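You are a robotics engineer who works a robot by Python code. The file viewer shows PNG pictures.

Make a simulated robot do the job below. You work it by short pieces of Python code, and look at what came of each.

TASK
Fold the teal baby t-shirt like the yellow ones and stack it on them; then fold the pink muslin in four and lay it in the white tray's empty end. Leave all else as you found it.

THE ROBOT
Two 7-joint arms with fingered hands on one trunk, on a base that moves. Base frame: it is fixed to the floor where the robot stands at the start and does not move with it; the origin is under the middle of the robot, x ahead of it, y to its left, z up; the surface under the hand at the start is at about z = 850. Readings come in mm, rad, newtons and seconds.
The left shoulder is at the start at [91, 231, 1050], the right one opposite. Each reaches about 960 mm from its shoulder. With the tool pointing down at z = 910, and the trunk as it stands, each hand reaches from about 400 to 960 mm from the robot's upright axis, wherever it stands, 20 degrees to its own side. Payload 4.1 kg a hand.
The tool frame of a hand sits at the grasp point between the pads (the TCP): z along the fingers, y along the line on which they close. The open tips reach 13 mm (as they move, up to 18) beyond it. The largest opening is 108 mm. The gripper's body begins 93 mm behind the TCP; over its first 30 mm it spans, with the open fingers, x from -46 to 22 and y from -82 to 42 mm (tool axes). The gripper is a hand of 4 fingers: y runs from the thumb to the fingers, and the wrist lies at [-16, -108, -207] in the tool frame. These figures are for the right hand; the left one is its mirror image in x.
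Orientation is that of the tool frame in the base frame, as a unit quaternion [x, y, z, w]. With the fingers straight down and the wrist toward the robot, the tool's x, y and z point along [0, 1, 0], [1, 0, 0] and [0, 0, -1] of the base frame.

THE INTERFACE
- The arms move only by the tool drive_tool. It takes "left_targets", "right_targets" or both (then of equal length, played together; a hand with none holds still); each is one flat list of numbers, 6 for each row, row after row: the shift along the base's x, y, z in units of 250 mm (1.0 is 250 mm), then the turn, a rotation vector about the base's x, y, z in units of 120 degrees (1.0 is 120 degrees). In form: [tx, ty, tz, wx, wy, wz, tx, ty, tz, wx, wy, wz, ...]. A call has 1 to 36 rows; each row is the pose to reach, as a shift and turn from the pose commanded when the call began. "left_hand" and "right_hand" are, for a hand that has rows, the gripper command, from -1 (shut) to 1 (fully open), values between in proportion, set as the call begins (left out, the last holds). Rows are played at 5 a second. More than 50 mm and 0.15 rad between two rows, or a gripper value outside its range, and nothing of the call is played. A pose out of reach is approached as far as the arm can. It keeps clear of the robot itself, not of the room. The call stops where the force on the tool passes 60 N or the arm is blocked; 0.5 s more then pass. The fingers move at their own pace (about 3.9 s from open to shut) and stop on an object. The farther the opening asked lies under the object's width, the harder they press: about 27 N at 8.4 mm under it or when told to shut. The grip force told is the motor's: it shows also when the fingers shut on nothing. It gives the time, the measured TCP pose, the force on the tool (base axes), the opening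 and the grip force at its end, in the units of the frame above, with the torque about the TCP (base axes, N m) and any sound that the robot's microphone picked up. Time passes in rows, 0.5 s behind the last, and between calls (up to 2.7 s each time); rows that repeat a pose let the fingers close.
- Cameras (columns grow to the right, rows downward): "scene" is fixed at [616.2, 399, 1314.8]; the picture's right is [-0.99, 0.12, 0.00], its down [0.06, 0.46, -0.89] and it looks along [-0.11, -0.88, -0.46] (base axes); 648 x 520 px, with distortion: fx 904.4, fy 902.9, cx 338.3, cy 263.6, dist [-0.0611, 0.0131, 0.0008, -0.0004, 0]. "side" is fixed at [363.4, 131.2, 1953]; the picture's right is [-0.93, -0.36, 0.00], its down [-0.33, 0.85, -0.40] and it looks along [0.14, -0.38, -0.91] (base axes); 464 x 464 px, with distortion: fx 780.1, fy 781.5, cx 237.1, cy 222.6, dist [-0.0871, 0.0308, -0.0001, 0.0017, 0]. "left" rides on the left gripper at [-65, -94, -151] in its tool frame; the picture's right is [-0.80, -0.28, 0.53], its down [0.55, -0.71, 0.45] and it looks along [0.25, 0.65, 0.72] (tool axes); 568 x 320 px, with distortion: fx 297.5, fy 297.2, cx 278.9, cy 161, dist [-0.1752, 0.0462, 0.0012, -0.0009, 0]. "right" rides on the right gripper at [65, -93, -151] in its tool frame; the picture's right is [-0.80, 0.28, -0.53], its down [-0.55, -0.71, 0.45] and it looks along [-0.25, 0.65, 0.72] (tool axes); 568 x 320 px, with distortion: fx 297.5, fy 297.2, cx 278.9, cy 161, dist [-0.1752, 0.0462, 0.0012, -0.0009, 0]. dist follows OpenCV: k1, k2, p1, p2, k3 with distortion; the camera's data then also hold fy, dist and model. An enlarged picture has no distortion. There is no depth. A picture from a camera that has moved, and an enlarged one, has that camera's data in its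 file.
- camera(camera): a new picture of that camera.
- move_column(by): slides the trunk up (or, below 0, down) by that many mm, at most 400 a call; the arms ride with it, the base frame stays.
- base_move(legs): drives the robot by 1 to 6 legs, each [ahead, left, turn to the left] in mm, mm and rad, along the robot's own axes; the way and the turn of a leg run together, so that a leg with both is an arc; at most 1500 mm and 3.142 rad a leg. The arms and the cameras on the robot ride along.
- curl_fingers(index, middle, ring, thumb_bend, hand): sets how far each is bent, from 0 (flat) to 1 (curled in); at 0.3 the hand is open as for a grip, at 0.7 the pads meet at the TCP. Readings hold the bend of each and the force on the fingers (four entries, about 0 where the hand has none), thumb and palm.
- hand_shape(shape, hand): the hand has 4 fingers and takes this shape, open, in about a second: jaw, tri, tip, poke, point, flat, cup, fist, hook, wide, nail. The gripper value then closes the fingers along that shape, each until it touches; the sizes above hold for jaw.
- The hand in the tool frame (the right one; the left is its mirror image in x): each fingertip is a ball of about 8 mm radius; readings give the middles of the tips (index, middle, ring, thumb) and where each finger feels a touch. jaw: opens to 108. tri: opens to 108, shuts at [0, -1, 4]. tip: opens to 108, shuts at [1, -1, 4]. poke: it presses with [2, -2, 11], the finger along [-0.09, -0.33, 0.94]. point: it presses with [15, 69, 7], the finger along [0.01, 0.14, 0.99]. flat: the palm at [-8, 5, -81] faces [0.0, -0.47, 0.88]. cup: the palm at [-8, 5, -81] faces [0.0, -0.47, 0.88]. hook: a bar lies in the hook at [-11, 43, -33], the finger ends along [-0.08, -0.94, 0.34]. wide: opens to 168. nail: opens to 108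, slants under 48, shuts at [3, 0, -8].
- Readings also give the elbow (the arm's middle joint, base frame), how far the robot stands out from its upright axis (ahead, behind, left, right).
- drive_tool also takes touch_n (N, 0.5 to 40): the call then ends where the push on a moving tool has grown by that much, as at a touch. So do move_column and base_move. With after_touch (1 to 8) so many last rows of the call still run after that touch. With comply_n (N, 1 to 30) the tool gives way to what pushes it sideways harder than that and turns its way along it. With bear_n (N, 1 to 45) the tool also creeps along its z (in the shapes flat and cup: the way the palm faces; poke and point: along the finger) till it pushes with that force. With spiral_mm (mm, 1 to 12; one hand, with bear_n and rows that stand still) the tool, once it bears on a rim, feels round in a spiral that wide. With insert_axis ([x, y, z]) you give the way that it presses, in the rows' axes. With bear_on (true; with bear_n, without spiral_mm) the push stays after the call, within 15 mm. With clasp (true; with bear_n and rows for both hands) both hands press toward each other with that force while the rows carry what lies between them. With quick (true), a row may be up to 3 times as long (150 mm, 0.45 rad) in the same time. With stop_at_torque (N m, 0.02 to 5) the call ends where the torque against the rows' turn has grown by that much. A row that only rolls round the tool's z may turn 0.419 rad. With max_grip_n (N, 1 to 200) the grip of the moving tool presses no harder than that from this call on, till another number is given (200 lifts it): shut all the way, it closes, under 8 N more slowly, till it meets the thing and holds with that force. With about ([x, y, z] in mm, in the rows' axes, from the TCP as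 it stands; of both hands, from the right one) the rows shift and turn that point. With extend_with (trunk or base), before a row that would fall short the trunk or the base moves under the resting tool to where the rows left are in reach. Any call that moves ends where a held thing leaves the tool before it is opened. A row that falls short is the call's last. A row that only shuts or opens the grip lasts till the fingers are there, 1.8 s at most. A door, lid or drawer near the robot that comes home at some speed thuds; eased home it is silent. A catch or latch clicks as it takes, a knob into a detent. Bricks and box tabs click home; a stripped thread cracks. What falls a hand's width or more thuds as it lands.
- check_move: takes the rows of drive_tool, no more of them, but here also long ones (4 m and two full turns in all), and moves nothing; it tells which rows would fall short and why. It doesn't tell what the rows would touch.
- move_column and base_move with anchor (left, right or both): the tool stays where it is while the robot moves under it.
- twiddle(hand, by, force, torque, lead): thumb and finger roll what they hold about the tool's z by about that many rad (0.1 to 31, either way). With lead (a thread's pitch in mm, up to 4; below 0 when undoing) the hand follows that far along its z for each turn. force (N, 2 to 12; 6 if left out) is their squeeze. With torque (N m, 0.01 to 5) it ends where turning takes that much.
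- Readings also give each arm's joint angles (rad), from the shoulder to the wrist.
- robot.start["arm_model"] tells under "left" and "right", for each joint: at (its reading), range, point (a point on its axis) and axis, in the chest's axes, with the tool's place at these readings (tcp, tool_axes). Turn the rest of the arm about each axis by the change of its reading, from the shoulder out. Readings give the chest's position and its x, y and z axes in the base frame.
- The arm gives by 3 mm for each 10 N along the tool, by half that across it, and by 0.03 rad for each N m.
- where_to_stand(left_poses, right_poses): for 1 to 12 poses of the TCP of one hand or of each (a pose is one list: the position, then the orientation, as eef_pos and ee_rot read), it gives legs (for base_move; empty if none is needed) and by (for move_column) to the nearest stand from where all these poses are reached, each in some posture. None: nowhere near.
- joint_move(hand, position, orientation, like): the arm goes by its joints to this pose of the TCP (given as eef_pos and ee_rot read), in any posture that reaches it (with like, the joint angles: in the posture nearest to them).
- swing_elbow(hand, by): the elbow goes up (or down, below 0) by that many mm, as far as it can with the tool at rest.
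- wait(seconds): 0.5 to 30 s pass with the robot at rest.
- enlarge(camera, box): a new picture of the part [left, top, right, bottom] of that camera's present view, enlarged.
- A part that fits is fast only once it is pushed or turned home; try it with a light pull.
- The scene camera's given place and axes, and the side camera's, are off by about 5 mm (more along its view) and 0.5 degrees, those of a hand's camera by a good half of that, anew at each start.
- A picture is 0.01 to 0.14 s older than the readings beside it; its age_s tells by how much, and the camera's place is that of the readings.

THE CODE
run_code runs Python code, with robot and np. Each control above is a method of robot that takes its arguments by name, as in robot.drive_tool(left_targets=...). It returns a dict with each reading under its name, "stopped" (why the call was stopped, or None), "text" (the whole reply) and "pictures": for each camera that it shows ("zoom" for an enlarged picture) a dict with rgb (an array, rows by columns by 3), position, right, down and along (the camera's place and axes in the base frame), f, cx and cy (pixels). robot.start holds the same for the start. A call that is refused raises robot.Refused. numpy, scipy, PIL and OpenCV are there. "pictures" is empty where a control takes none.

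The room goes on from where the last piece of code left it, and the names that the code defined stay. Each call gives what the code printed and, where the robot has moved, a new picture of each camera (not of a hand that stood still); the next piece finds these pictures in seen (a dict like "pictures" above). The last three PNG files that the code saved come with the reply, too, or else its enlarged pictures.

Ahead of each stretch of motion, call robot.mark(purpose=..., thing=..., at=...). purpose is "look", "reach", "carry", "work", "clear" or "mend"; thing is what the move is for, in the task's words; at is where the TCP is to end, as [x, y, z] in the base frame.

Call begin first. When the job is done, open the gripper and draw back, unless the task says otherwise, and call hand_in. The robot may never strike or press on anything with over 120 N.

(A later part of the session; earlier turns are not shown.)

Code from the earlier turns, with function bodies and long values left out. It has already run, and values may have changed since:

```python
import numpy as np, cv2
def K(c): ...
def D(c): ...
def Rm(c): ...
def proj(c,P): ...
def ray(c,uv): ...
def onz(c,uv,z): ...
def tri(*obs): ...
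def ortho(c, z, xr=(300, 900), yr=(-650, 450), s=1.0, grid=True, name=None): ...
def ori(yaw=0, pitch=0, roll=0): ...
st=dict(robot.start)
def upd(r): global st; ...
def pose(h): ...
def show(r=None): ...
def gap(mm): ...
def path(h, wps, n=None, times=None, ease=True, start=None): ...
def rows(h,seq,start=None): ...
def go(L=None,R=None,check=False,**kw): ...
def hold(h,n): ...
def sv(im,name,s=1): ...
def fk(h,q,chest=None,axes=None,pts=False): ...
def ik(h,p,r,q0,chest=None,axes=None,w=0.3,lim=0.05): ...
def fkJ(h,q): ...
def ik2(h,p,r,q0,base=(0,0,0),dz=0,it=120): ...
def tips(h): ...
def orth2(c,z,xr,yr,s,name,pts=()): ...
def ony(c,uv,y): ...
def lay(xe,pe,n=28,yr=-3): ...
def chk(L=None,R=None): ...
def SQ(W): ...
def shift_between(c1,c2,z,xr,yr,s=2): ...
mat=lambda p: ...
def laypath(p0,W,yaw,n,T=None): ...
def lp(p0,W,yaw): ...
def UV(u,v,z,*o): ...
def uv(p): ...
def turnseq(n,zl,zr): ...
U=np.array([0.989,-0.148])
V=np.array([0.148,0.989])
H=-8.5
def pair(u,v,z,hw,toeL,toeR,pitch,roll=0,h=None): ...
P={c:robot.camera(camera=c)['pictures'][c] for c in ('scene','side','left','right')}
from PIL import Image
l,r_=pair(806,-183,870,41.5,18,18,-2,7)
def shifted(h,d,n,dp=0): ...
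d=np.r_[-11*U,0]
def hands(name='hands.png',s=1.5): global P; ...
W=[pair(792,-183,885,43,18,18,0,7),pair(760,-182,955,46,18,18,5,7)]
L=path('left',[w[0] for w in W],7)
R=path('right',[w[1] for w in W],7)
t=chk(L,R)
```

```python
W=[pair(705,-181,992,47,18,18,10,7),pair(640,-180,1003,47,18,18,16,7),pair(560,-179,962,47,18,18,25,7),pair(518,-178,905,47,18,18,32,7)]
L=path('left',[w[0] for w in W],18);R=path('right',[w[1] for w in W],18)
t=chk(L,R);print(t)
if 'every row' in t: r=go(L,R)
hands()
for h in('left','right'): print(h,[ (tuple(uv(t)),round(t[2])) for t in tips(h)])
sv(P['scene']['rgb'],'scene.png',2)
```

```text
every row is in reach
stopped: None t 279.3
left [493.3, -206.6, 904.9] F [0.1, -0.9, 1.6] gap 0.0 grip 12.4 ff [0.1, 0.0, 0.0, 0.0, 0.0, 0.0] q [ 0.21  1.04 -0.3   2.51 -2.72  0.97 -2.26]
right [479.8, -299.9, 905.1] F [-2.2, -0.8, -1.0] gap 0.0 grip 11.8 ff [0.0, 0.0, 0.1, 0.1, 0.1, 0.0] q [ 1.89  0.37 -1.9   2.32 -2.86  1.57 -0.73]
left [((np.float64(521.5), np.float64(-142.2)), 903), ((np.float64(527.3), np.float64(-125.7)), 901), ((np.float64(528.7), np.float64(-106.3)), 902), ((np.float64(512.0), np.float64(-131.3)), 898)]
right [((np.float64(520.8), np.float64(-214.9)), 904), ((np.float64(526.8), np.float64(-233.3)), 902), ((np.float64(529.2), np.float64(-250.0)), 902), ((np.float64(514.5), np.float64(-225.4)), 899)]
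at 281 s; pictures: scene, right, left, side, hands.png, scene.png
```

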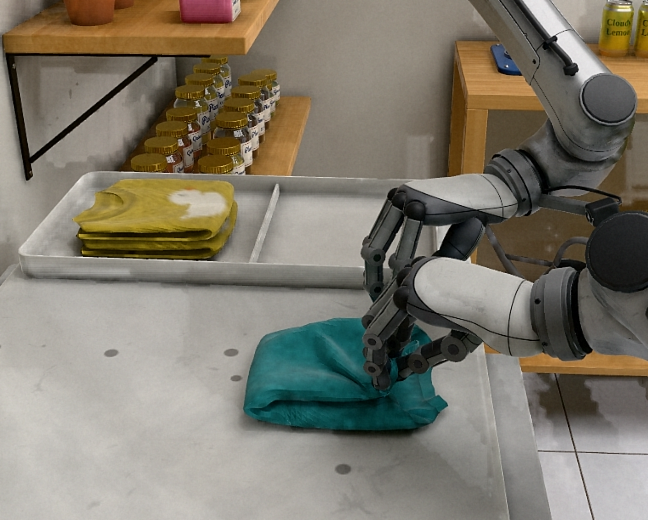

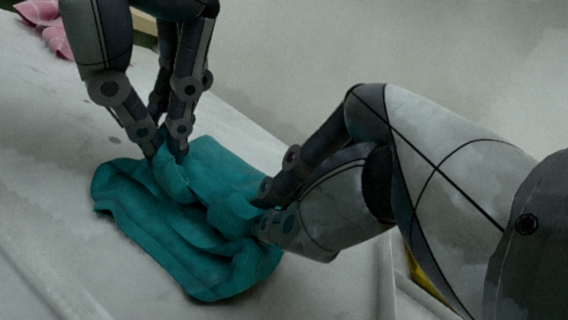

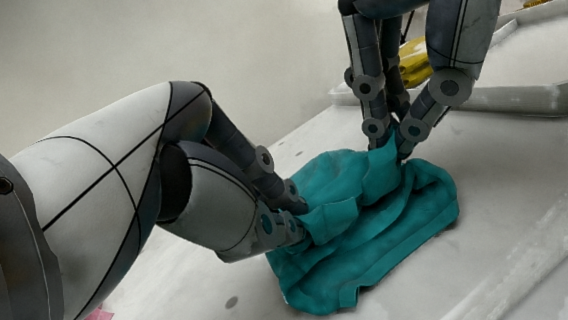

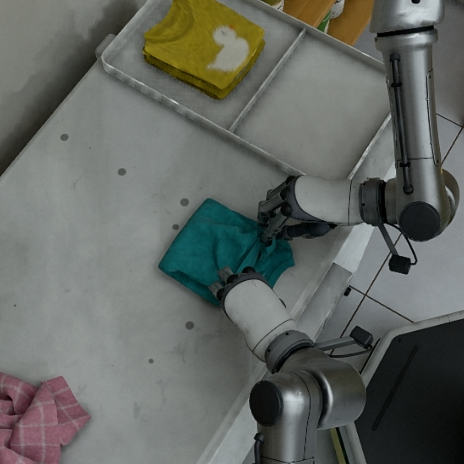

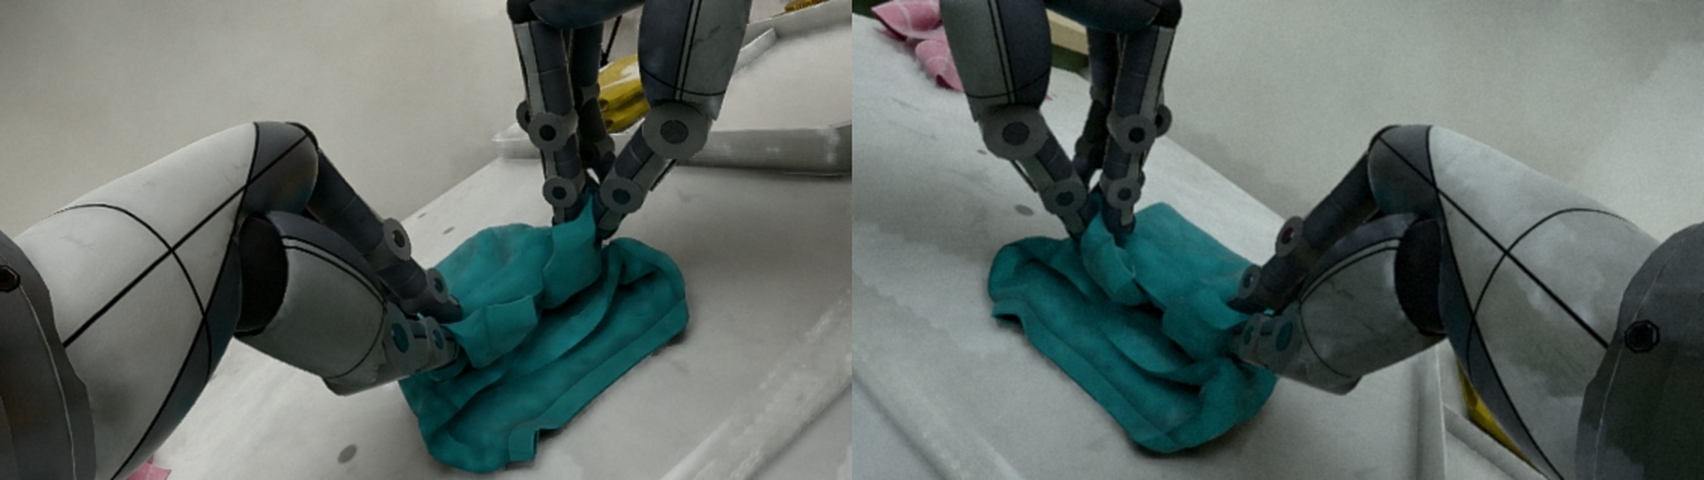

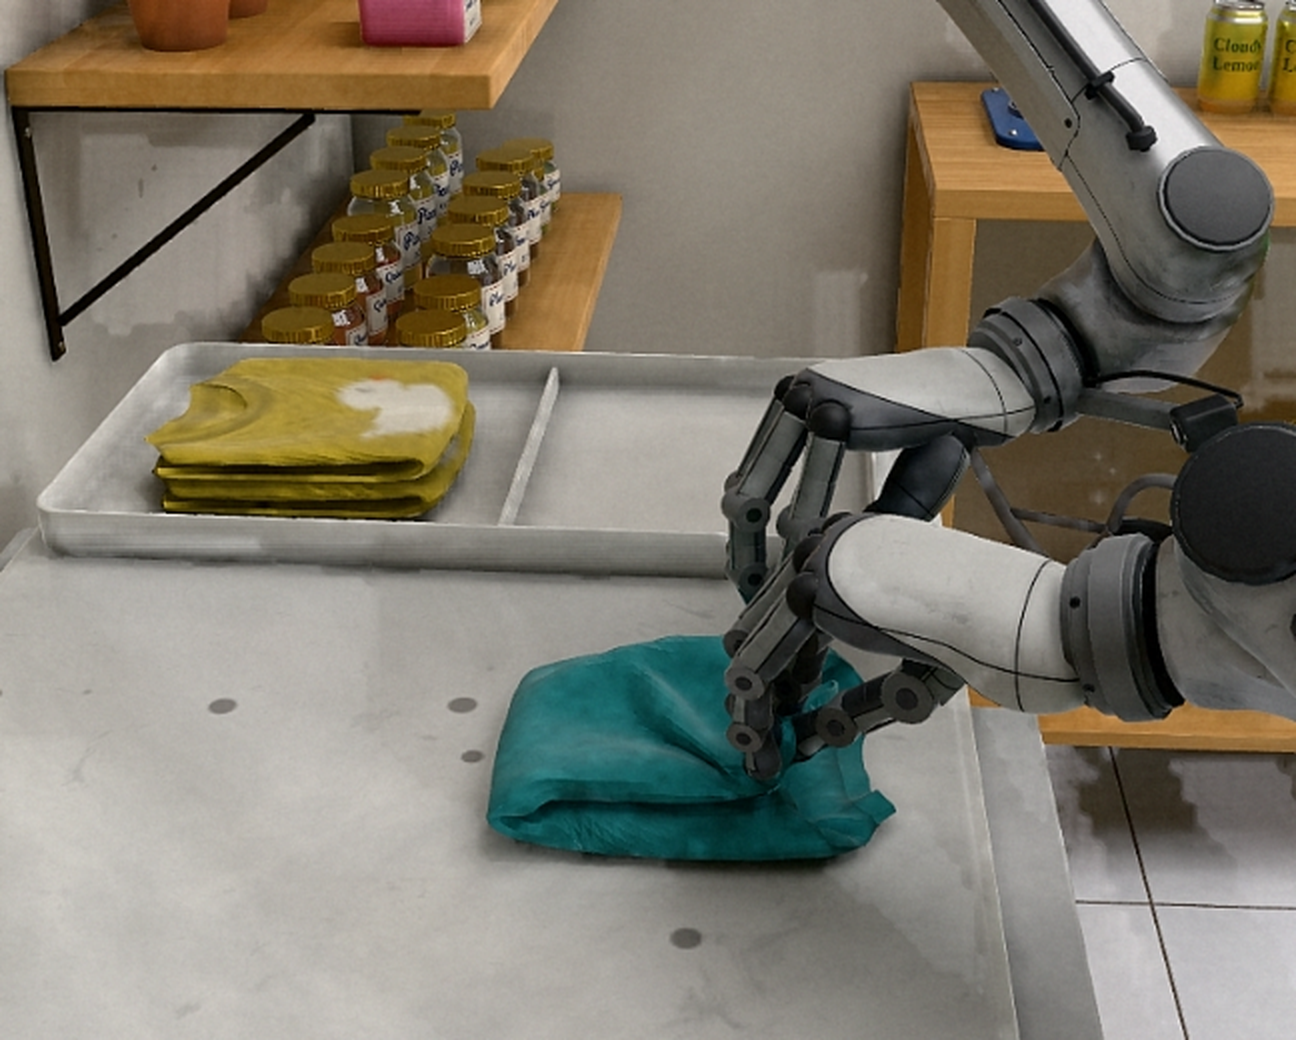

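```python
def ouv(c,z,ur,vr,s,pts=(),UU=None,VV=None):
    UU=U if UU is None else UU; VV=V if VV is None else VV
    us=np.arange(ur[1],ur[0],-1/s); vs=np.arange(vr[1],vr[0],-1/s)
    Vv,Uu=np.meshgrid(vs,us); X=Uu*UU[0]+Vv*VV[0]; Y=Uu*UU[1]+Vv*VV[1]
    q=proj(c,np.c_[X.ravel(),Y.ravel(),np.full(X.size,z)]).astype(np.float32)
    im=cv2.remap(np.ascontiguousarray(c['rgb']),q[:,0].reshape(X.shape),q[:,1].reshape(X.shape),cv2.INTER_CUBIC)
    im=np.clip(255*(im/255.)**0.75,0,255).astype(np.uint8)
    ov=im.copy()
    for x in range(int(np.ceil(ur[0]/50))*50,int(ur[1]),50):
        v=int(round((ur[1]-x)*s)); cv2.line(ov,(0,v),(im.shape[1],v),(255,255,255) if x%100 else (255,60,60),1)
    for y in range(int(np.ceil(vr[0]/50))*50,int(vr[1]),50):
        u=int(round((vr[1]-y)*s)); cv2.line(ov,(u,0),(u,im.shape[0]),(255,255,255) if y%100 else (255,60,60),1)
    im=cv2.addWeighted(ov,0.35,im,0.65,0)
    for x in range(int(np.ceil(ur[0]/50))*50,int(ur[1]),50): cv2.putText(im,str(x),(2,int((ur[1]-x)*s)-2),0,0.4,(255,255,0),1)
    for y in range(int(np.ceil(vr[0]/50))*50,int(vr[1]),50): cv2.putText(im,str(y),(int((vr[1]-y)*s)+2,11),0,0.4,(255,255,0),1)
    for p in pts:
        a,b=np.dot(p[:2],UU),np.dot(p[:2],VV); cv2.circle(im,(int((vr[1]-b)*s),int((ur[1]-a)*s)),max(2,int(4*s)),(255,0,255),1)
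    return im
def zoom(cam,center,half):
    c=P[cam]; q=proj(c,np.array([center],float))[0]
    h_,w_=c['rgb'].shape[:2]
    x0=int(np.clip(q[0]-half,0,w_-2*half)); y0=int(np.clip(q[1]-half,0,h_-2*half))
    return robot.enlarge(camera=cam,box=[x0,y0,x0+2*half,y0+2*half])['pictures']['zoom']
Z=zoom('side',UV(560,-180,860),90)
pts=[t for h in('left','right') for t in tips(h)]
a=ouv(Z,862,(440,690),(-290,-70),3,pts); b=ouv(P['right'],858,(440,690),(-290,-70),3,pts)
Image.fromarray(np.hstack([a,b])).save('o.png')
Z2=zoom('scene',UV(560,-180,870),130); sv(Z2['rgb'],'z2.png',1)
```

```text
at 281 s; pictures: o.png, z2.png
```

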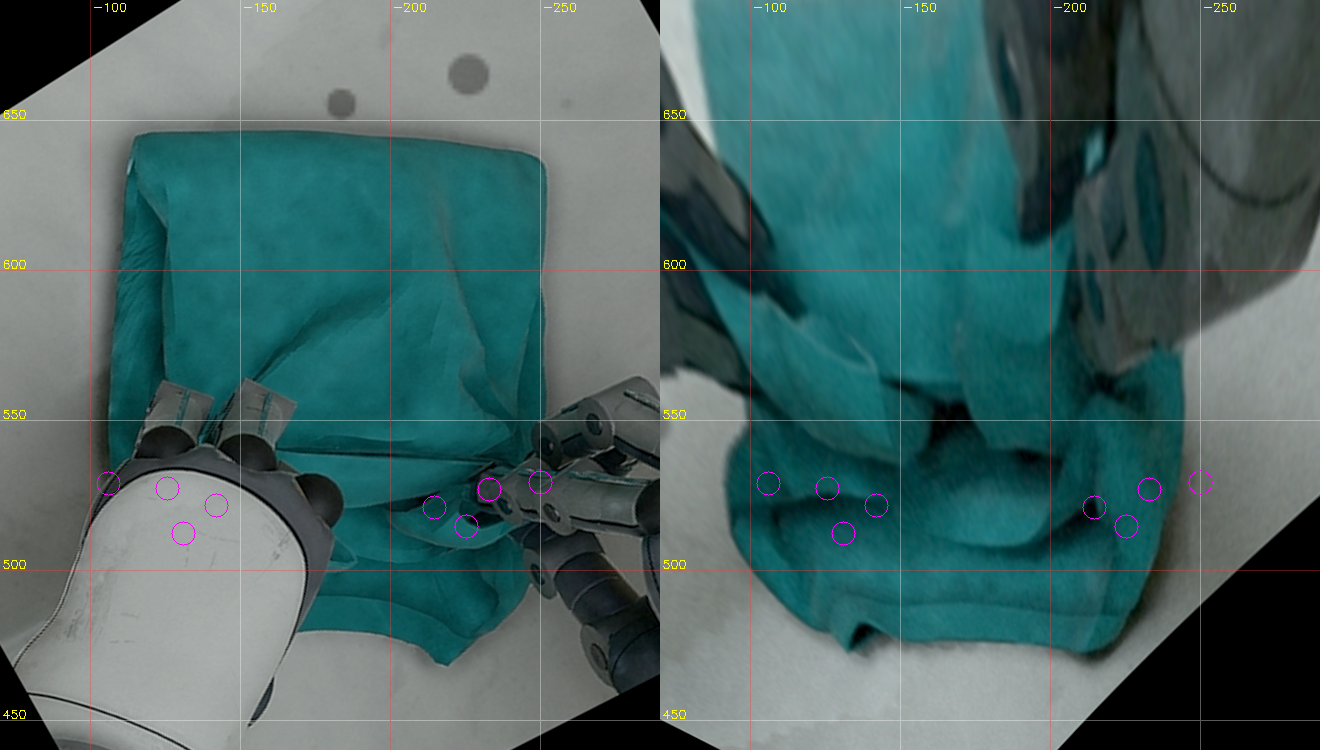

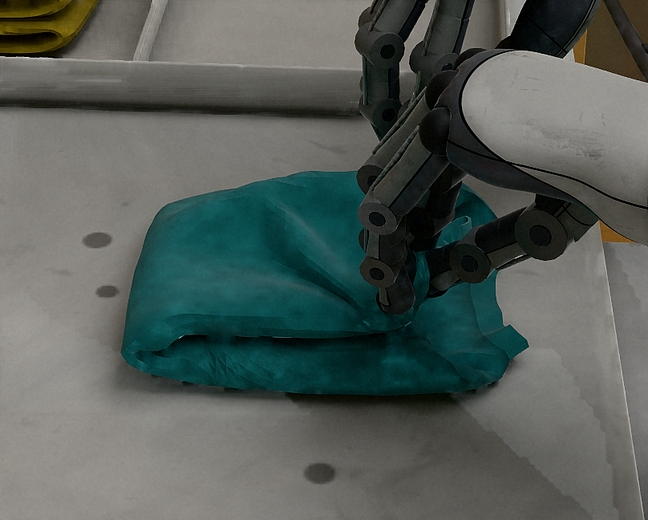

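```python
W=[pair(506,-178,889,49,18,18,36,7)]
L=path('left',[w[0] for w in W],4);R=path('right',[w[1] for w in W],4)
t=chk(L,R);print(t)
if 'every row' in t:
    r=go(L,R)
    robot.mark(purpose='clear',thing='teal baby t-shirt (hem)',at=[float(x) for x in np.round(UV(490,-178,900))])
    W=[pair(500,-178,893,50,18,18,30,7),pair(488,-178,894,51,18,18,22,7)]
    L=path('left',[w[0] for w in W],6);R=path('right',[w[1] for w in W],6)
    print(chk(L,R))
    r=go(L,R,left_hand=gap(26),right_hand=gap(26))
hands()
for h in('left','right'): print(h,[ (tuple(uv(t)),round(t[2])) for t in tips(h)])
Z2=zoom('scene',UV(560,-180,870),130); sv(Z2['rgb'],'z2.png',1)
```

```text
every row is in reach
stopped: None t 282.1
left [480.6, -202.8, 889.6] F [-1.4, -1.2, 2.4] gap 0.0 grip 12.1 ff [0.1, 0.1, 0.0, 0.0, 0.1, 0.0] q [ 0.02  0.92 -0.21  2.52 -2.78  0.87 -2.41]
right [466.1, -299.6, 889.4] F [-0.7, 0.3, 0.4] gap 0.0 grip 12.8 ff [0.1, 0.1, 0.1, 0.1, 0.0, 0.1] q [ 2.02  0.14 -2.08  2.31 -2.86  1.69 -0.44]
every row is in reach
stopped: None t 283.9
left [464.4, -197.6, 894.3] F [-0.1, -0.8, 1.3] gap 24.9 grip 0.1 ff [0.1, 0.0, 0.0, 0.0, 0.0, 0.0] q [ 0.14  0.86 -0.12  2.52 -2.49  1.23 -2.53]
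right [448.8, -298.5, 894.4] F [-1.9, -1.8, -1.2] gap 26.7 grip 0.1 ff [0.0, 0.0, 0.0, 0.1, 0.0, 0.1] q [ 2.1   0.26 -2.    2.31 -2.66  1.36 -0.5 ]
left [((np.float64(505.3), np.float64(-140.4)), 899), ((np.float64(511.4), np.float64(-125.6)), 898), ((np.float64(516.8), np.float64(-106.1)), 899), ((np.float64(471.5), np.float64(-120.9)), 882)]
right [((np.float64(504.8), np.float64(-214.0)), 900), ((np.float64(510.4), np.float64(-231.6)), 897), ((np.float64(515.5), np.float64(-248.1)), 899), ((np.float64(469.1), np.float64(-236.0)), 883)]
at 284 s; pictures: scene, right, left, side, hands.png, z2.png
```

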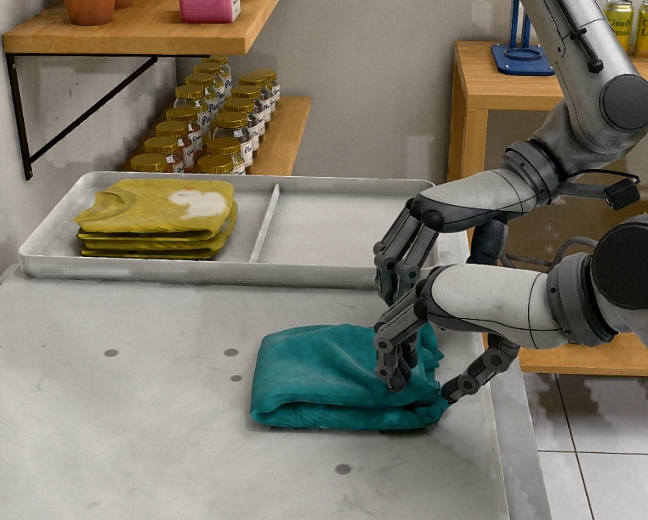

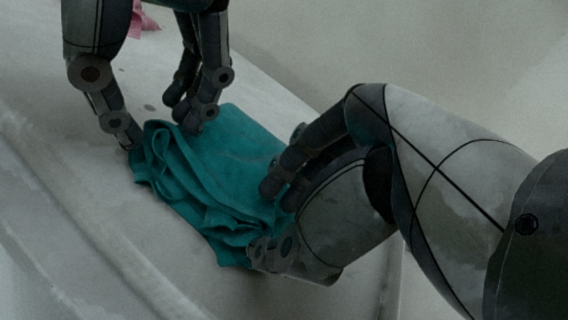

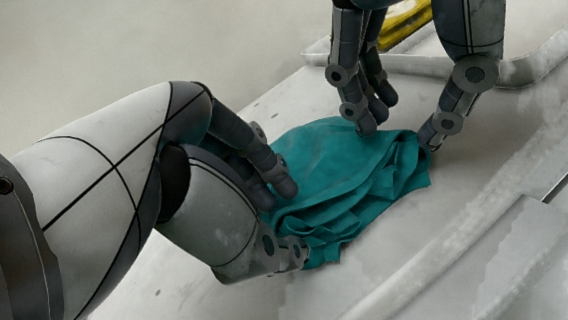

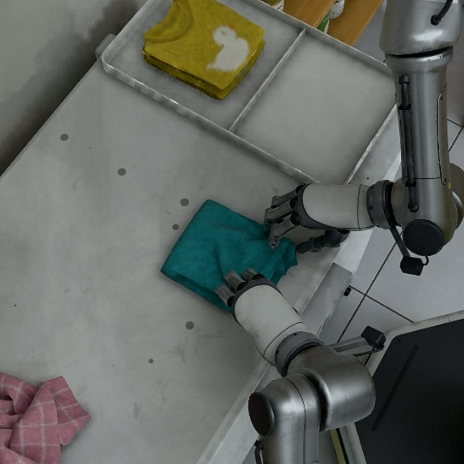

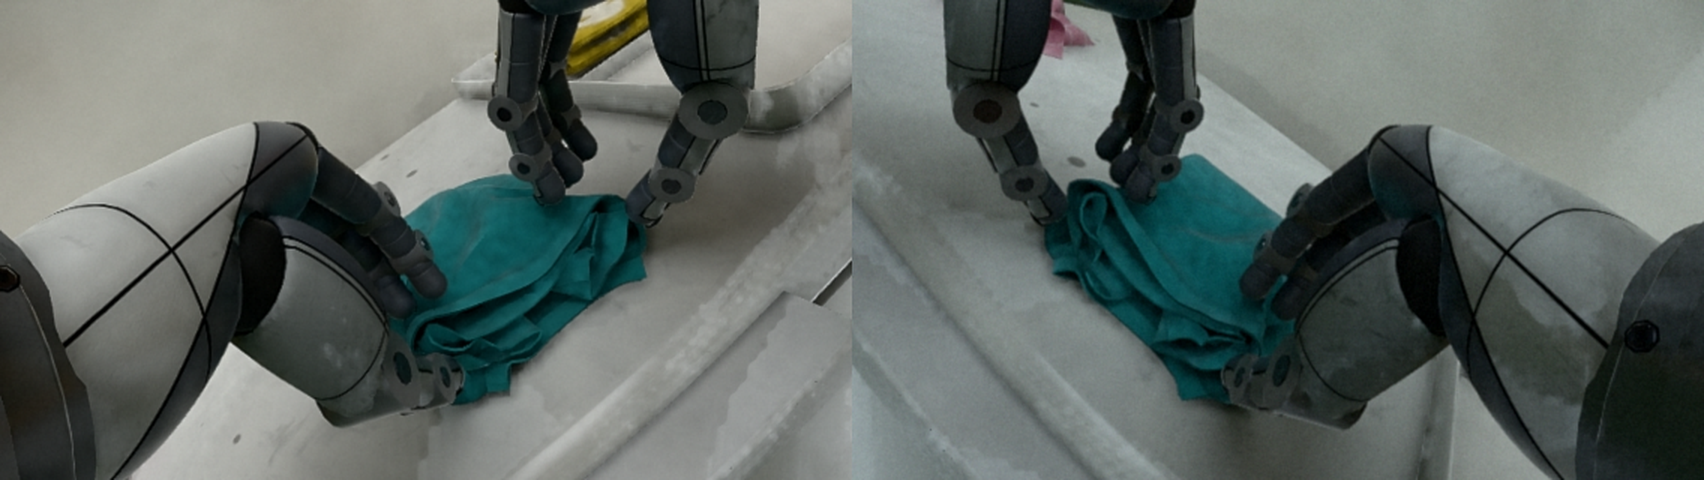

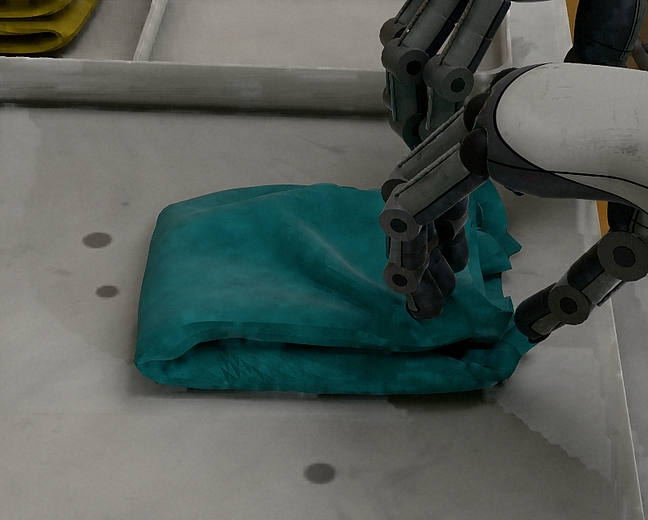

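```python
Z=zoom('side',UV(560,-180,860),90)
pts=[t for h in('left','right') for t in tips(h)]
a=ouv(Z,864,(440,690),(-290,-70),3,pts)
Zy=zoom('side',(700,-600,880),90)
b=ouv(Zy,882,(660,910),(-590,-370),3)
Image.fromarray(np.hstack([a,b])).save('o.png')
print(uv(np.array([619,-590])),uv(np.array([791,-613])))
Z3=zoom('scene',(700,-600,870),110); sv(Z3['rgb'],'z3.png',1.5)
```

```text
[ 699.5 -491.9] [ 873.  -489.2]
at 284 s; pictures: o.png, z3.png
```

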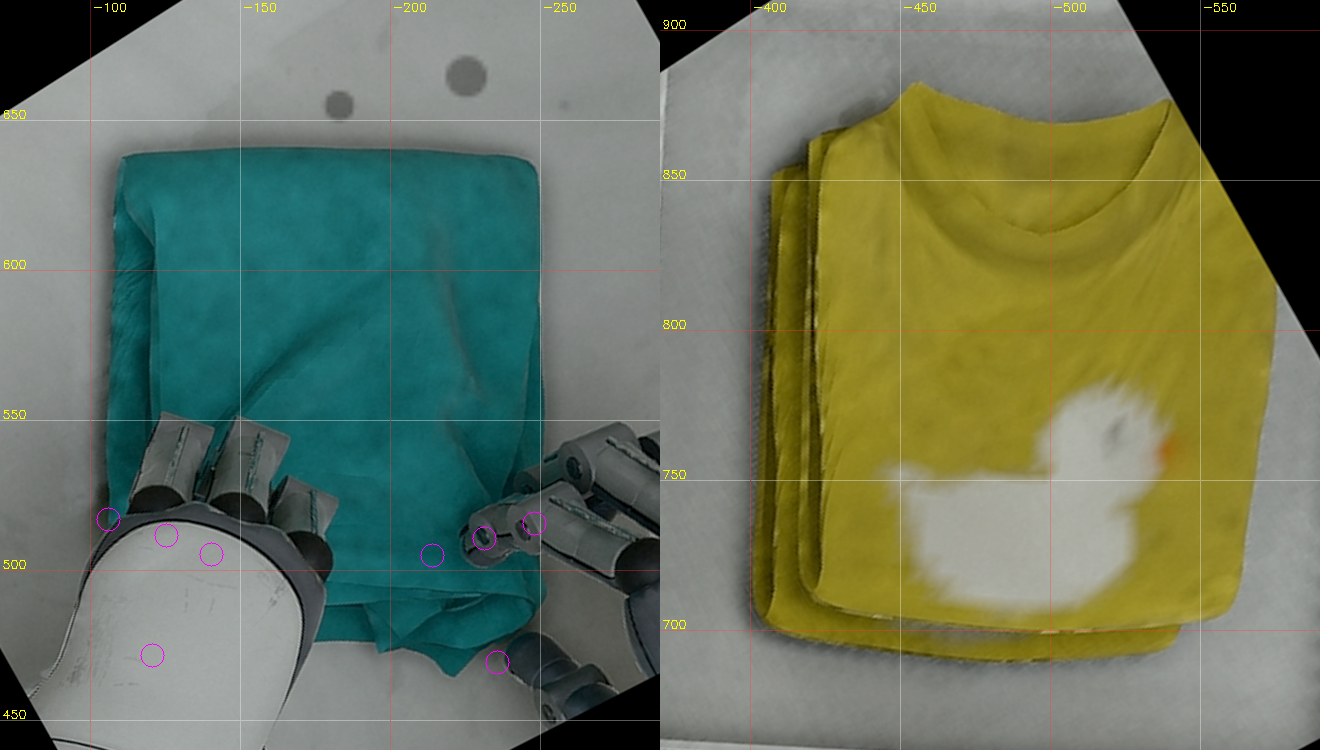

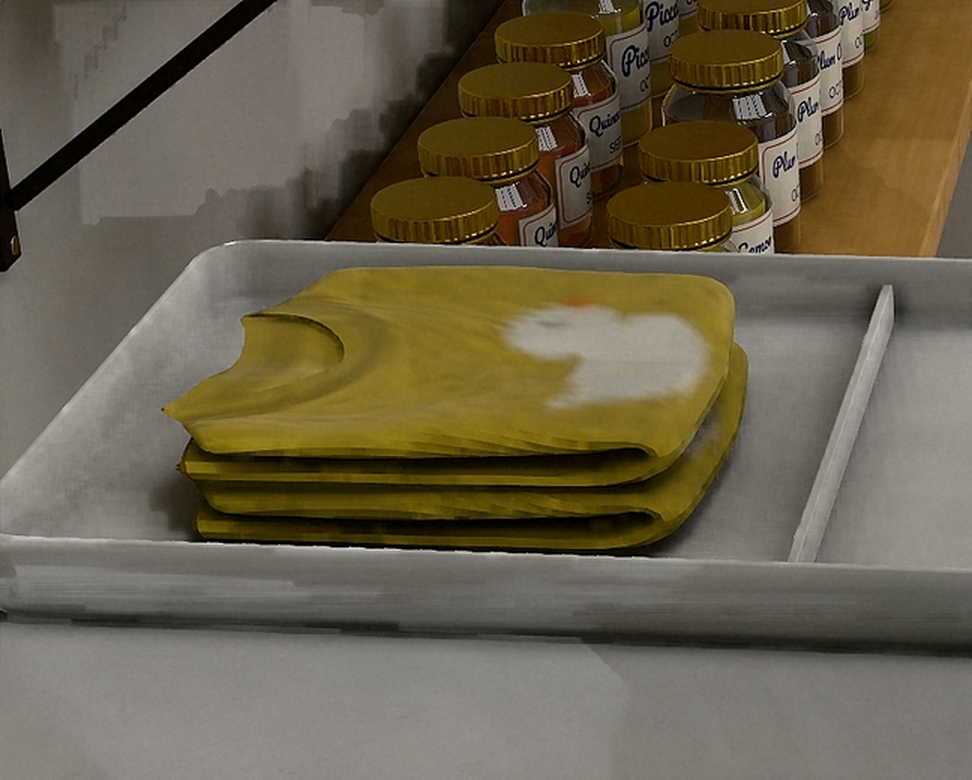

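```python
W=[pair(505,-178,925,50,18,18,18,7),pair(590,-177,930,45,18,18,4,7),pair(631,-177,898,43,18,18,-3,7)]
L=path('left',[w[0] for w in W],11);R=path('right',[w[1] for w in W],11)
t=chk(L,R);print(t)
robot.mark(purpose='reach',thing='teal baby t-shirt (folded packet, fold corners)',at=[float(x) for x in np.round(W[-1][0][0])])
if 'every row' in t: r=go(L,R,left_hand=gap(40),right_hand=gap(40))
hands()
for h in('left','right'): print(h,[ (tuple(uv(t)),round(t[2])) for t in tips(h)])
pts=[t for h in('left','right') for t in tips(h)]
a=ouv(P['left'],866,(520,700),(-280,-80),3,pts); b=ouv(P['right'],866,(520,700),(-280,-80),3,pts)
Image.fromarray(np.hstack([a,b])).save('o.png')
print(onz(P['scene'],np.array([[210,23],[235,22],[183,20],[245,38],[5,35],[90,25.]]),1055)@np.array([np.r_[U,0],np.r_[V,0]]).T)
```

```text
every row is in reach
stopped: None t 287.2
left [604.2, -225.9, 897.5] F [-0.3, 0.6, 0.8] gap 40.8 grip 0.0 ff [0.1, 0.0, 0.0, 0.0, 0.0, 0.0] q [ 0.69  0.76 -0.33  1.87 -2.22  1.53 -2.68]
right [591.9, -311.5, 896.9] F [-0.5, 2.1, -1.8] gap 38.7 grip 0.1 ff [0.0, 0.0, 0.0, 0.0, 0.1, 0.0] q [ 2.24  0.29 -2.42  1.58 -1.42  0.19 -1.72]
left [((np.float64(655.3), np.float64(-150.5)), 893), ((np.float64(660.5), np.float64(-134.9)), 891), ((np.float64(666.2), np.float64(-116.8)), 892), ((np.float64(604.9), np.float64(-123.7)), 895)]
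right [((np.float64(655.6), np.float64(-203.3)), 893), ((np.float64(661.2), np.float64(-220.8)), 890), ((np.float64(666.2), np.float64(-237.2)), 892), ((np.float64(604.6), np.float64(-230.5)), 896)]
[[ 743.58606931 -682.93406878]
 [ 711.94292847 -688.9392874 ]
 [ 781.82933588 -700.58349464]
 [ 688.76830693 -601.66026365]
 [ 990.26597854 -619.27312867]
 [ 897.52652394 -672.34109699]]
at 287 s; pictures: scene, right, left, side, hands.png, o.png
```

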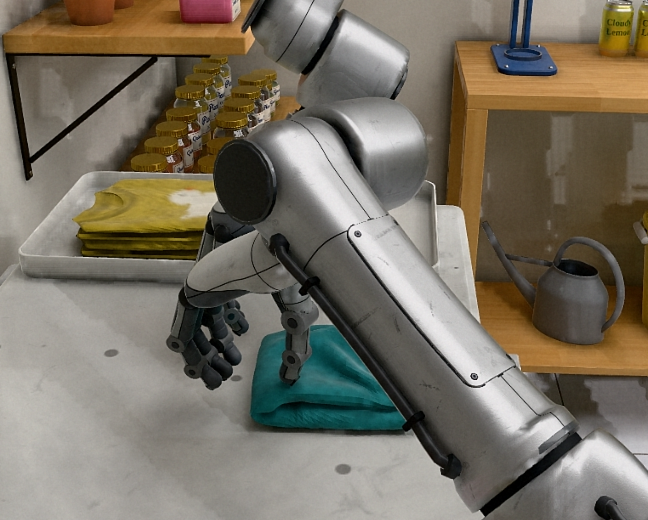

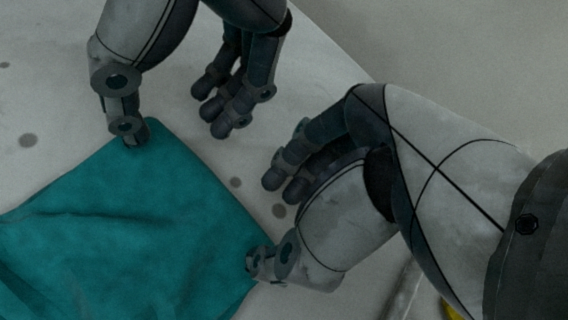

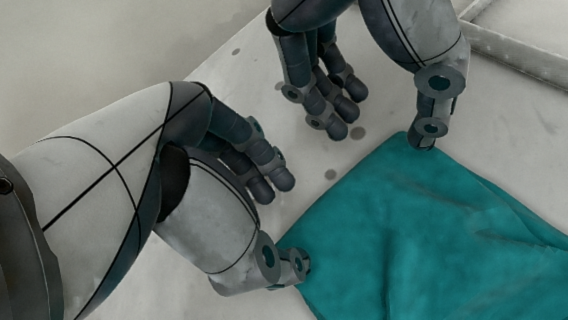

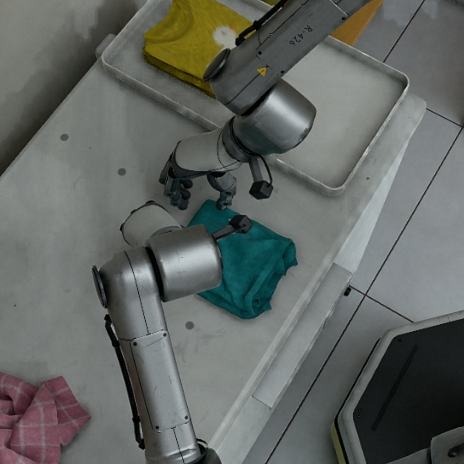

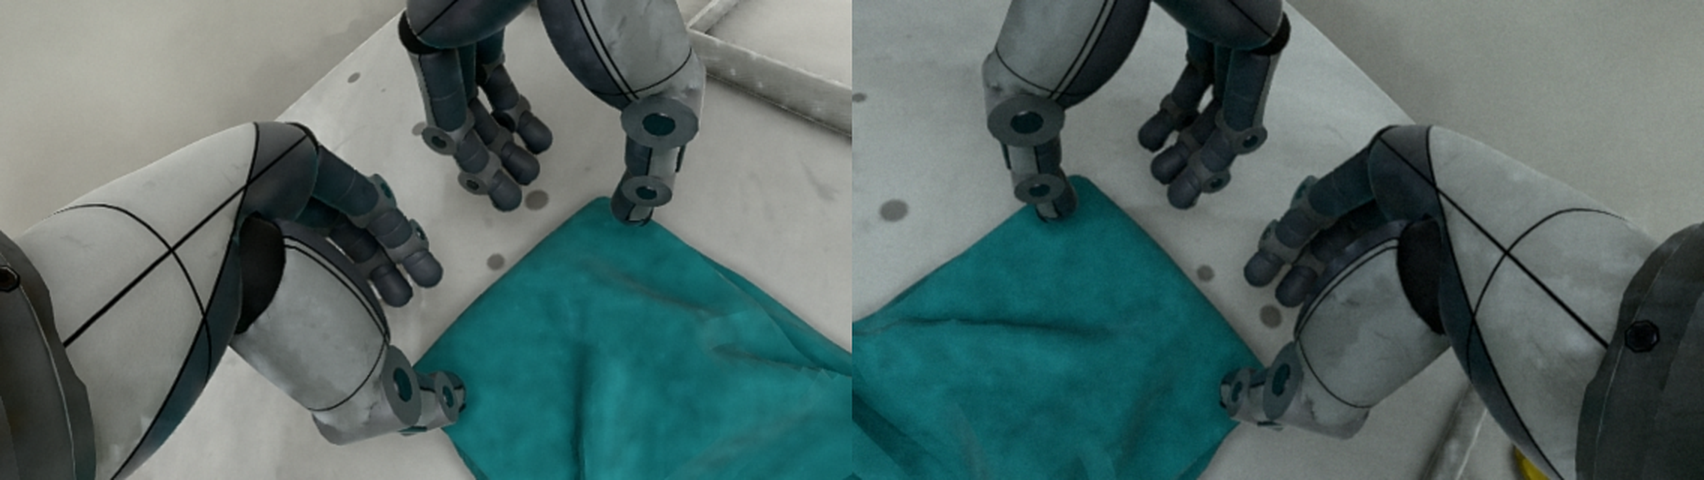

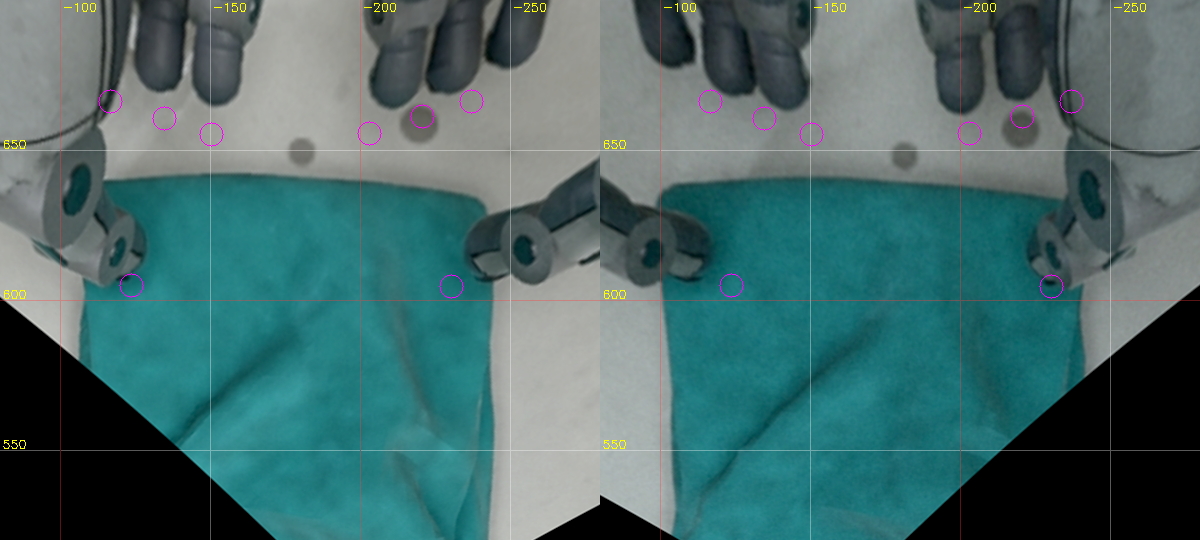

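```python
print(st['left_elbow'] if 'left_elbow' in st else [k for k in st])
l,r_=pair(631,-173.5,872,43,18,18,-3,7)
r_=(r_[0]-3*np.r_[U,0],r_[1])
L=path('left',[l],4);R=path('right',[r_],4)
t=chk(L,R);print(t)
if 'every row' in t:
    r=go(L,R)
    r=go(hold('left',5),hold('right',5),bear_n=7)
    for h in('left','right'): print(h,[ (tuple(uv(t)),round(t[2])) for t in tips(h)])
hands()
```

```text
[382.0, 112.0, 959.0]
every row is in reach
stopped: None t 288.6
left [604.9, -222.5, 872.4] F [-0.4, 0.6, 1.4] gap 39.3 grip 0.1 ff [0.0, 0.0, 0.1, 0.0, 0.0, 0.0] q [ 0.65  0.76 -0.34  1.86 -2.24  1.48 -2.7 ]
right [588.9, -307.6, 871.7] F [-0.8, -0.1, 0.3] gap 38.7 grip 0.0 ff [0.1, 0.0, 0.1, 0.0, 0.0, 0.0] q [ 2.18  0.26 -2.37  1.57 -1.64  0.24 -1.5 ]
stopped: None t 290.2
left [604.2, -222.9, 868.5] F [0.8, 1.2, 6.6] gap 40.2 grip 0.1 ff [0.1, 0.1, 0.1, 0.0, 0.0, 0.1] q [ 0.64  0.75 -0.35  1.85 -2.25  1.48 -2.7 ]
right [587.8, -306.4, 865.2] F [0.6, -0.6, 4.5] gap 40.5 grip 0.0 ff [0.1, 0.4, 0.0, 0.0, 0.0, 0.1] q [ 2.17  0.25 -2.37  1.56 -1.68  0.24 -1.46]
left [((np.float64(654.9), np.float64(-147.4)), 864), ((np.float64(660.0), np.float64(-131.8)), 862), ((np.float64(665.7), np.float64(-113.6)), 863), ((np.float64(604.3), np.float64(-120.9)), 867)]
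right [((np.float64(650.8), np.float64(-198.8)), 861), ((np.float64(656.4), np.float64(-216.4)), 858), ((np.float64(661.4), np.float64(-232.7)), 860), ((np.float64(601.6), np.float64(-226.0)), 863)]
at 290 s; pictures: scene, right, left, side, hands.png
```

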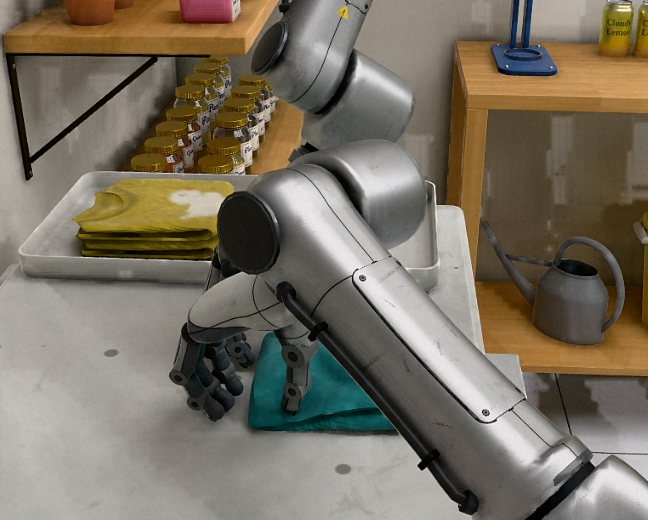

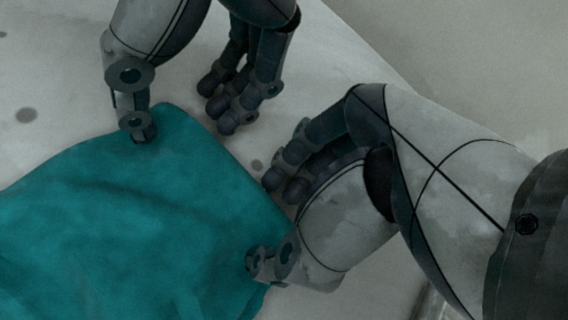

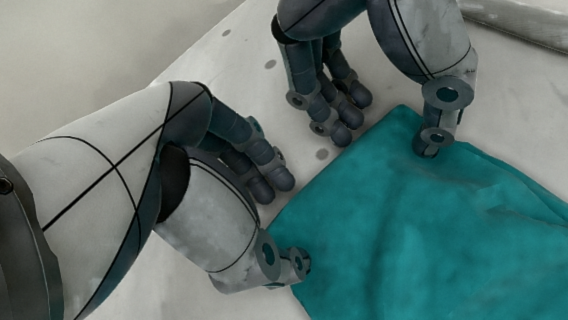

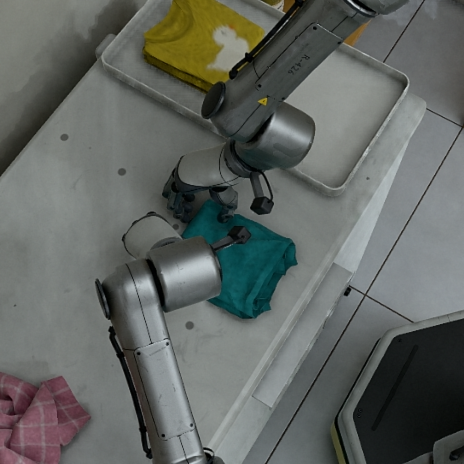

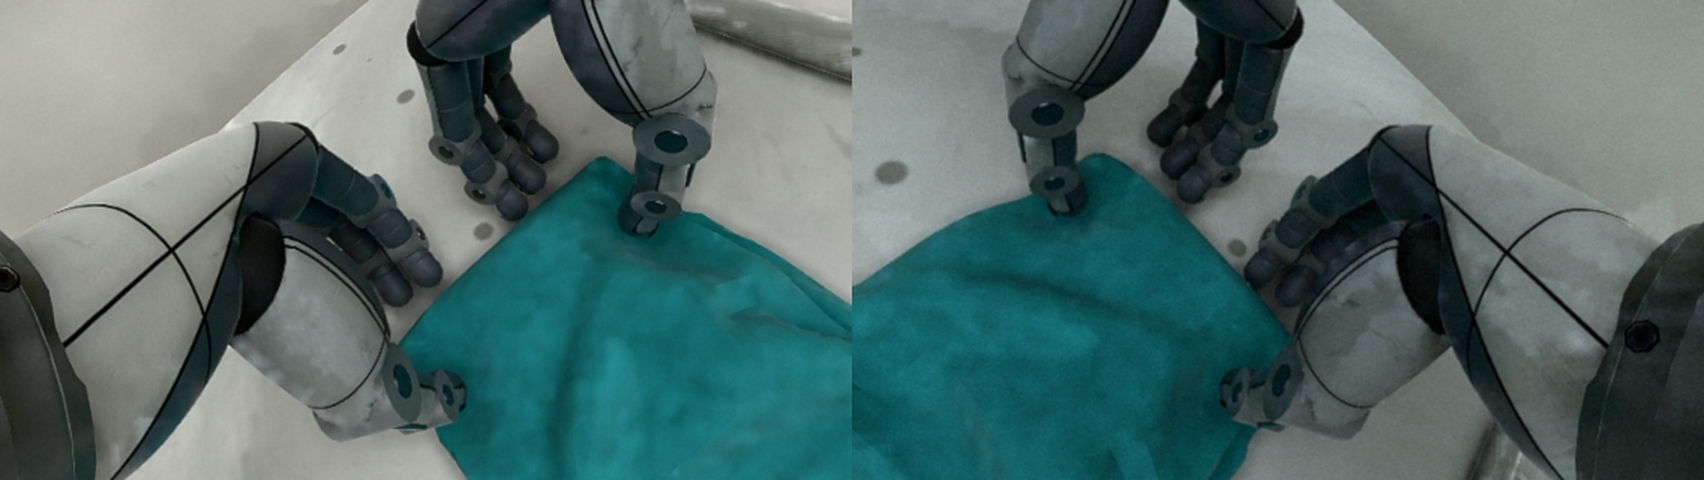

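```python
robot.mark(purpose='work',thing='teal baby t-shirt (pinch the fold)',at=[float(x) for x in np.round(UV(617,-174,866))])
pl,rl=pose('left');pr,rr=pose('right')
L=path('left',[(pl+np.array([0,0,-1.5]),ori(H-18,-6,-7))],3)
t=chk(L,hold('right',3));print(t)
if 'every row' in t:
    r=go(L,hold('right',3),bear_n=8)
    for h in('left','right'): print(h,[ (tuple(uv(t)),round(t[2])) for t in tips(h)])
    def back(h,d):
        y=pose(h)[1].apply([0,1,0]); y[2]=0; return -d*y/np.linalg.norm(y)
    r=go(shifted('left',back('left',13),9),shifted('right',back('right',13),9),bear_n=8,left_hand=-1,right_hand=-1)
    for h in('left','right'): print(h,[ (tuple(uv(t)),round(t[2])) for t in tips(h)])
hands()
```

```text
every row is in reach
stopped: None t 291.1
left [604.3, -223.2, 866.9] F [0.6, 1.1, 8.4] gap 40.8 grip 0.0 ff [0.1, 1.7, 0.0, 0.0, 0.0, 0.1] q [ 0.67  0.75 -0.36  1.82 -2.22  1.51 -2.7 ]
right [588.1, -306.6, 865.0] F [1.7, -1.2, 9.4] gap 39.9 grip 0.0 ff [0.0, 3.8, 0.0, 0.0, 0.0, 0.0] q [ 2.17  0.25 -2.37  1.56 -1.69  0.25 -1.46]
left [((np.float64(654.7), np.float64(-147.7)), 861), ((np.float64(659.8), np.float64(-132.1)), 859), ((np.float64(665.6), np.float64(-113.9)), 860), ((np.float64(604.5), np.float64(-121.1)), 866)]
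right [((np.float64(651.1), np.float64(-199.0)), 861), ((np.float64(655.1), np.float64(-215.4)), 858), ((np.float64(661.7), np.float64(-232.9)), 860), ((np.float64(600.7), np.float64(-226.6)), 862)]
stopped: None t 293.6
left [592.0, -218.1, 868.3] F [0.6, -1.3, 7.4] gap 0.0 grip 27.5 ff [0.0, 0.1, 0.0, 0.0, 0.0, 0.0] q [ 0.65  0.77 -0.36  1.86 -2.21  1.51 -2.69]
right [574.1, -307.1, 864.5] F [1.9, 2.4, 6.4] gap 0.0 grip 27.5 ff [0.1, 0.0, 0.1, 0.0, 0.1, 0.0] q [ 2.18  0.26 -2.34  1.61 -1.81  0.28 -1.34]
left [((np.float64(618.9), np.float64(-135.8)), 864), ((np.float64(624.3), np.float64(-121.0)), 862), ((np.float64(626.8), np.float64(-102.4)), 863), ((np.float64(604.6), np.float64(-124.2)), 865)]
right [((np.float64(615.4), np.float64(-208.4)), 860), ((np.float64(620.5), np.float64(-227.0)), 859), ((np.float64(622.4), np.float64(-244.4)), 861), ((np.float64(602.4), np.float64(-221.9)), 864)]
at 295 s; pictures: scene, right, left, side, hands.png
```

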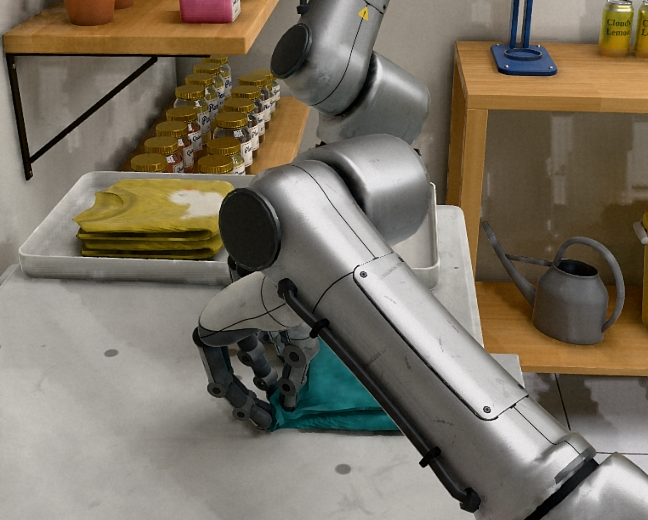

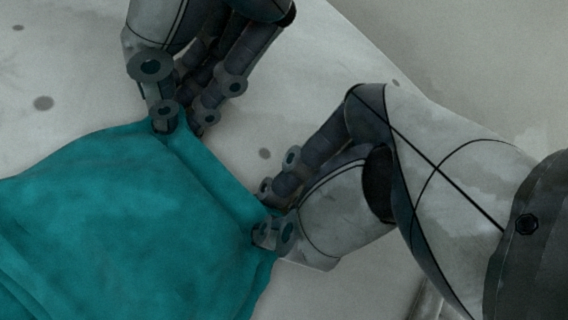

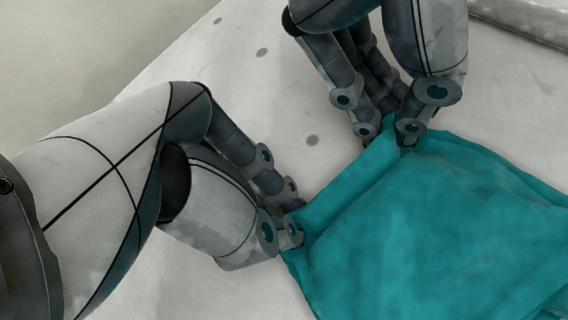

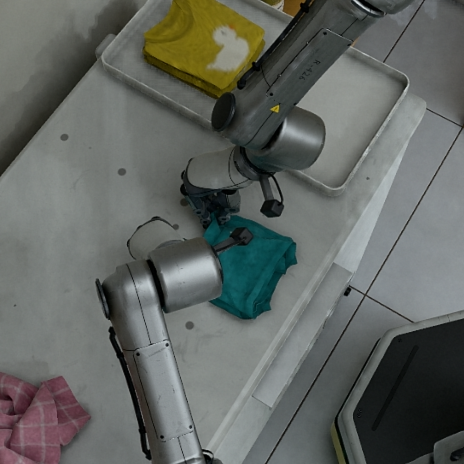

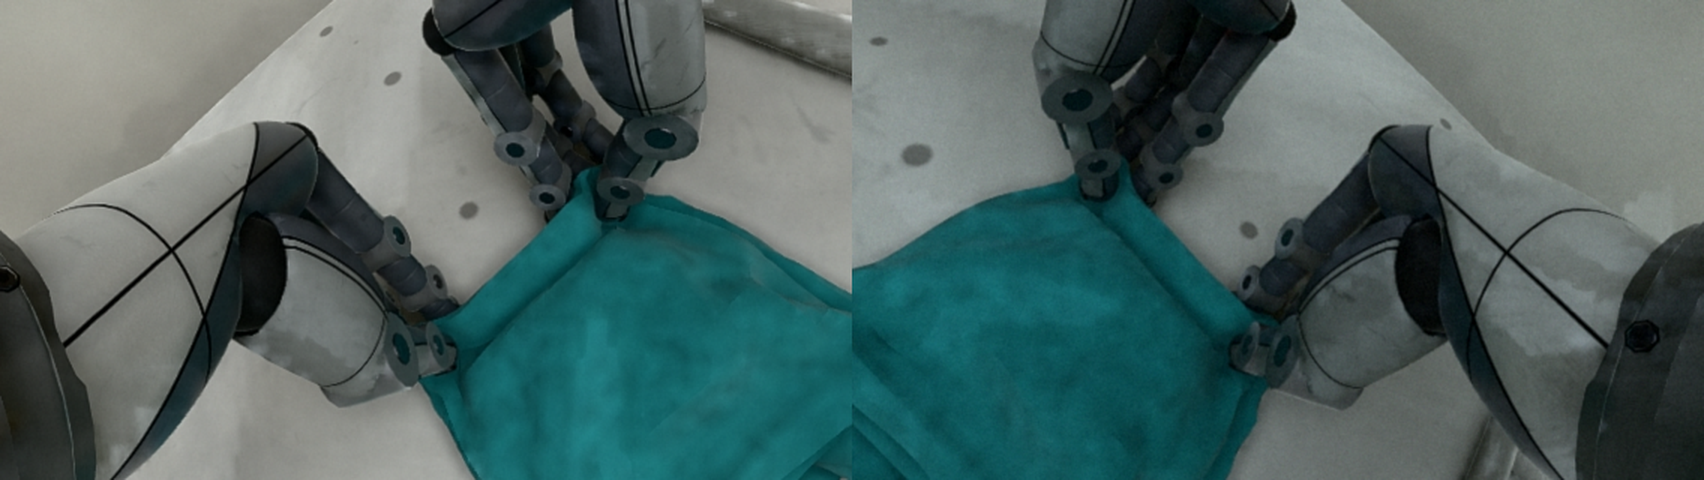

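```python
def pair2(u,v,z,hw,tL,tR,p,rL,rR,h=None):
    h=H if h is None else h
    return (np.array(UV(u,v+hw,z)),ori(h-tL,p,-rL)),(np.array(UV(u,v-hw,z)),ori(h+tR,p,rR))
robot.mark(purpose='carry',thing='teal baby t-shirt (to the yellow stack)',at=[float(x) for x in np.round(UV(722,-488,907))])
W=[pair2(612,-173.5,900,45.5,18,18,-2,7,7),pair2(585,-176,975,46,19,15,6,7,6),pair2(590,-190,1050,46,20,12,15,7,5)]
L=path('left',[w[0] for w in W],12);R=path('right',[w[1] for w in W],12)
t=chk(L,R);print(t)
if 'every row' in t: r=go(L,R)
hands(); print(st['left_elbow'],st['right_elbow'])
Z2=zoom('scene',UV(590,-190,980),150); sv(Z2['rgb'],'z2.png',1.3)
```

```text
every row is in reach
stopped: None t 298.6
left [563.5, -228.8, 1046.9] F [-0.2, -1.4, 1.0] gap 0.0 grip 26.8 ff [0.0, 0.0, 0.0, 0.0, 0.0, 0.0] q [ 0.78  0.86 -0.15  2.17 -2.14  1.57 -2.54]
right [549.3, -321.5, 1047.2] F [-2.9, 2.0, -0.1] gap 0.0 grip 12.4 ff [0.0, 0.1, 0.1, 0.0, 0.0, 0.0] q [ 2.44  0.55 -2.08  1.98 -2.07  0.72 -1.04]
[395.0, 135.0, 1007.0] [280.0, -558.0, 1468.0]
at 300 s; pictures: scene, right, left, side, hands.png, z2.png
```

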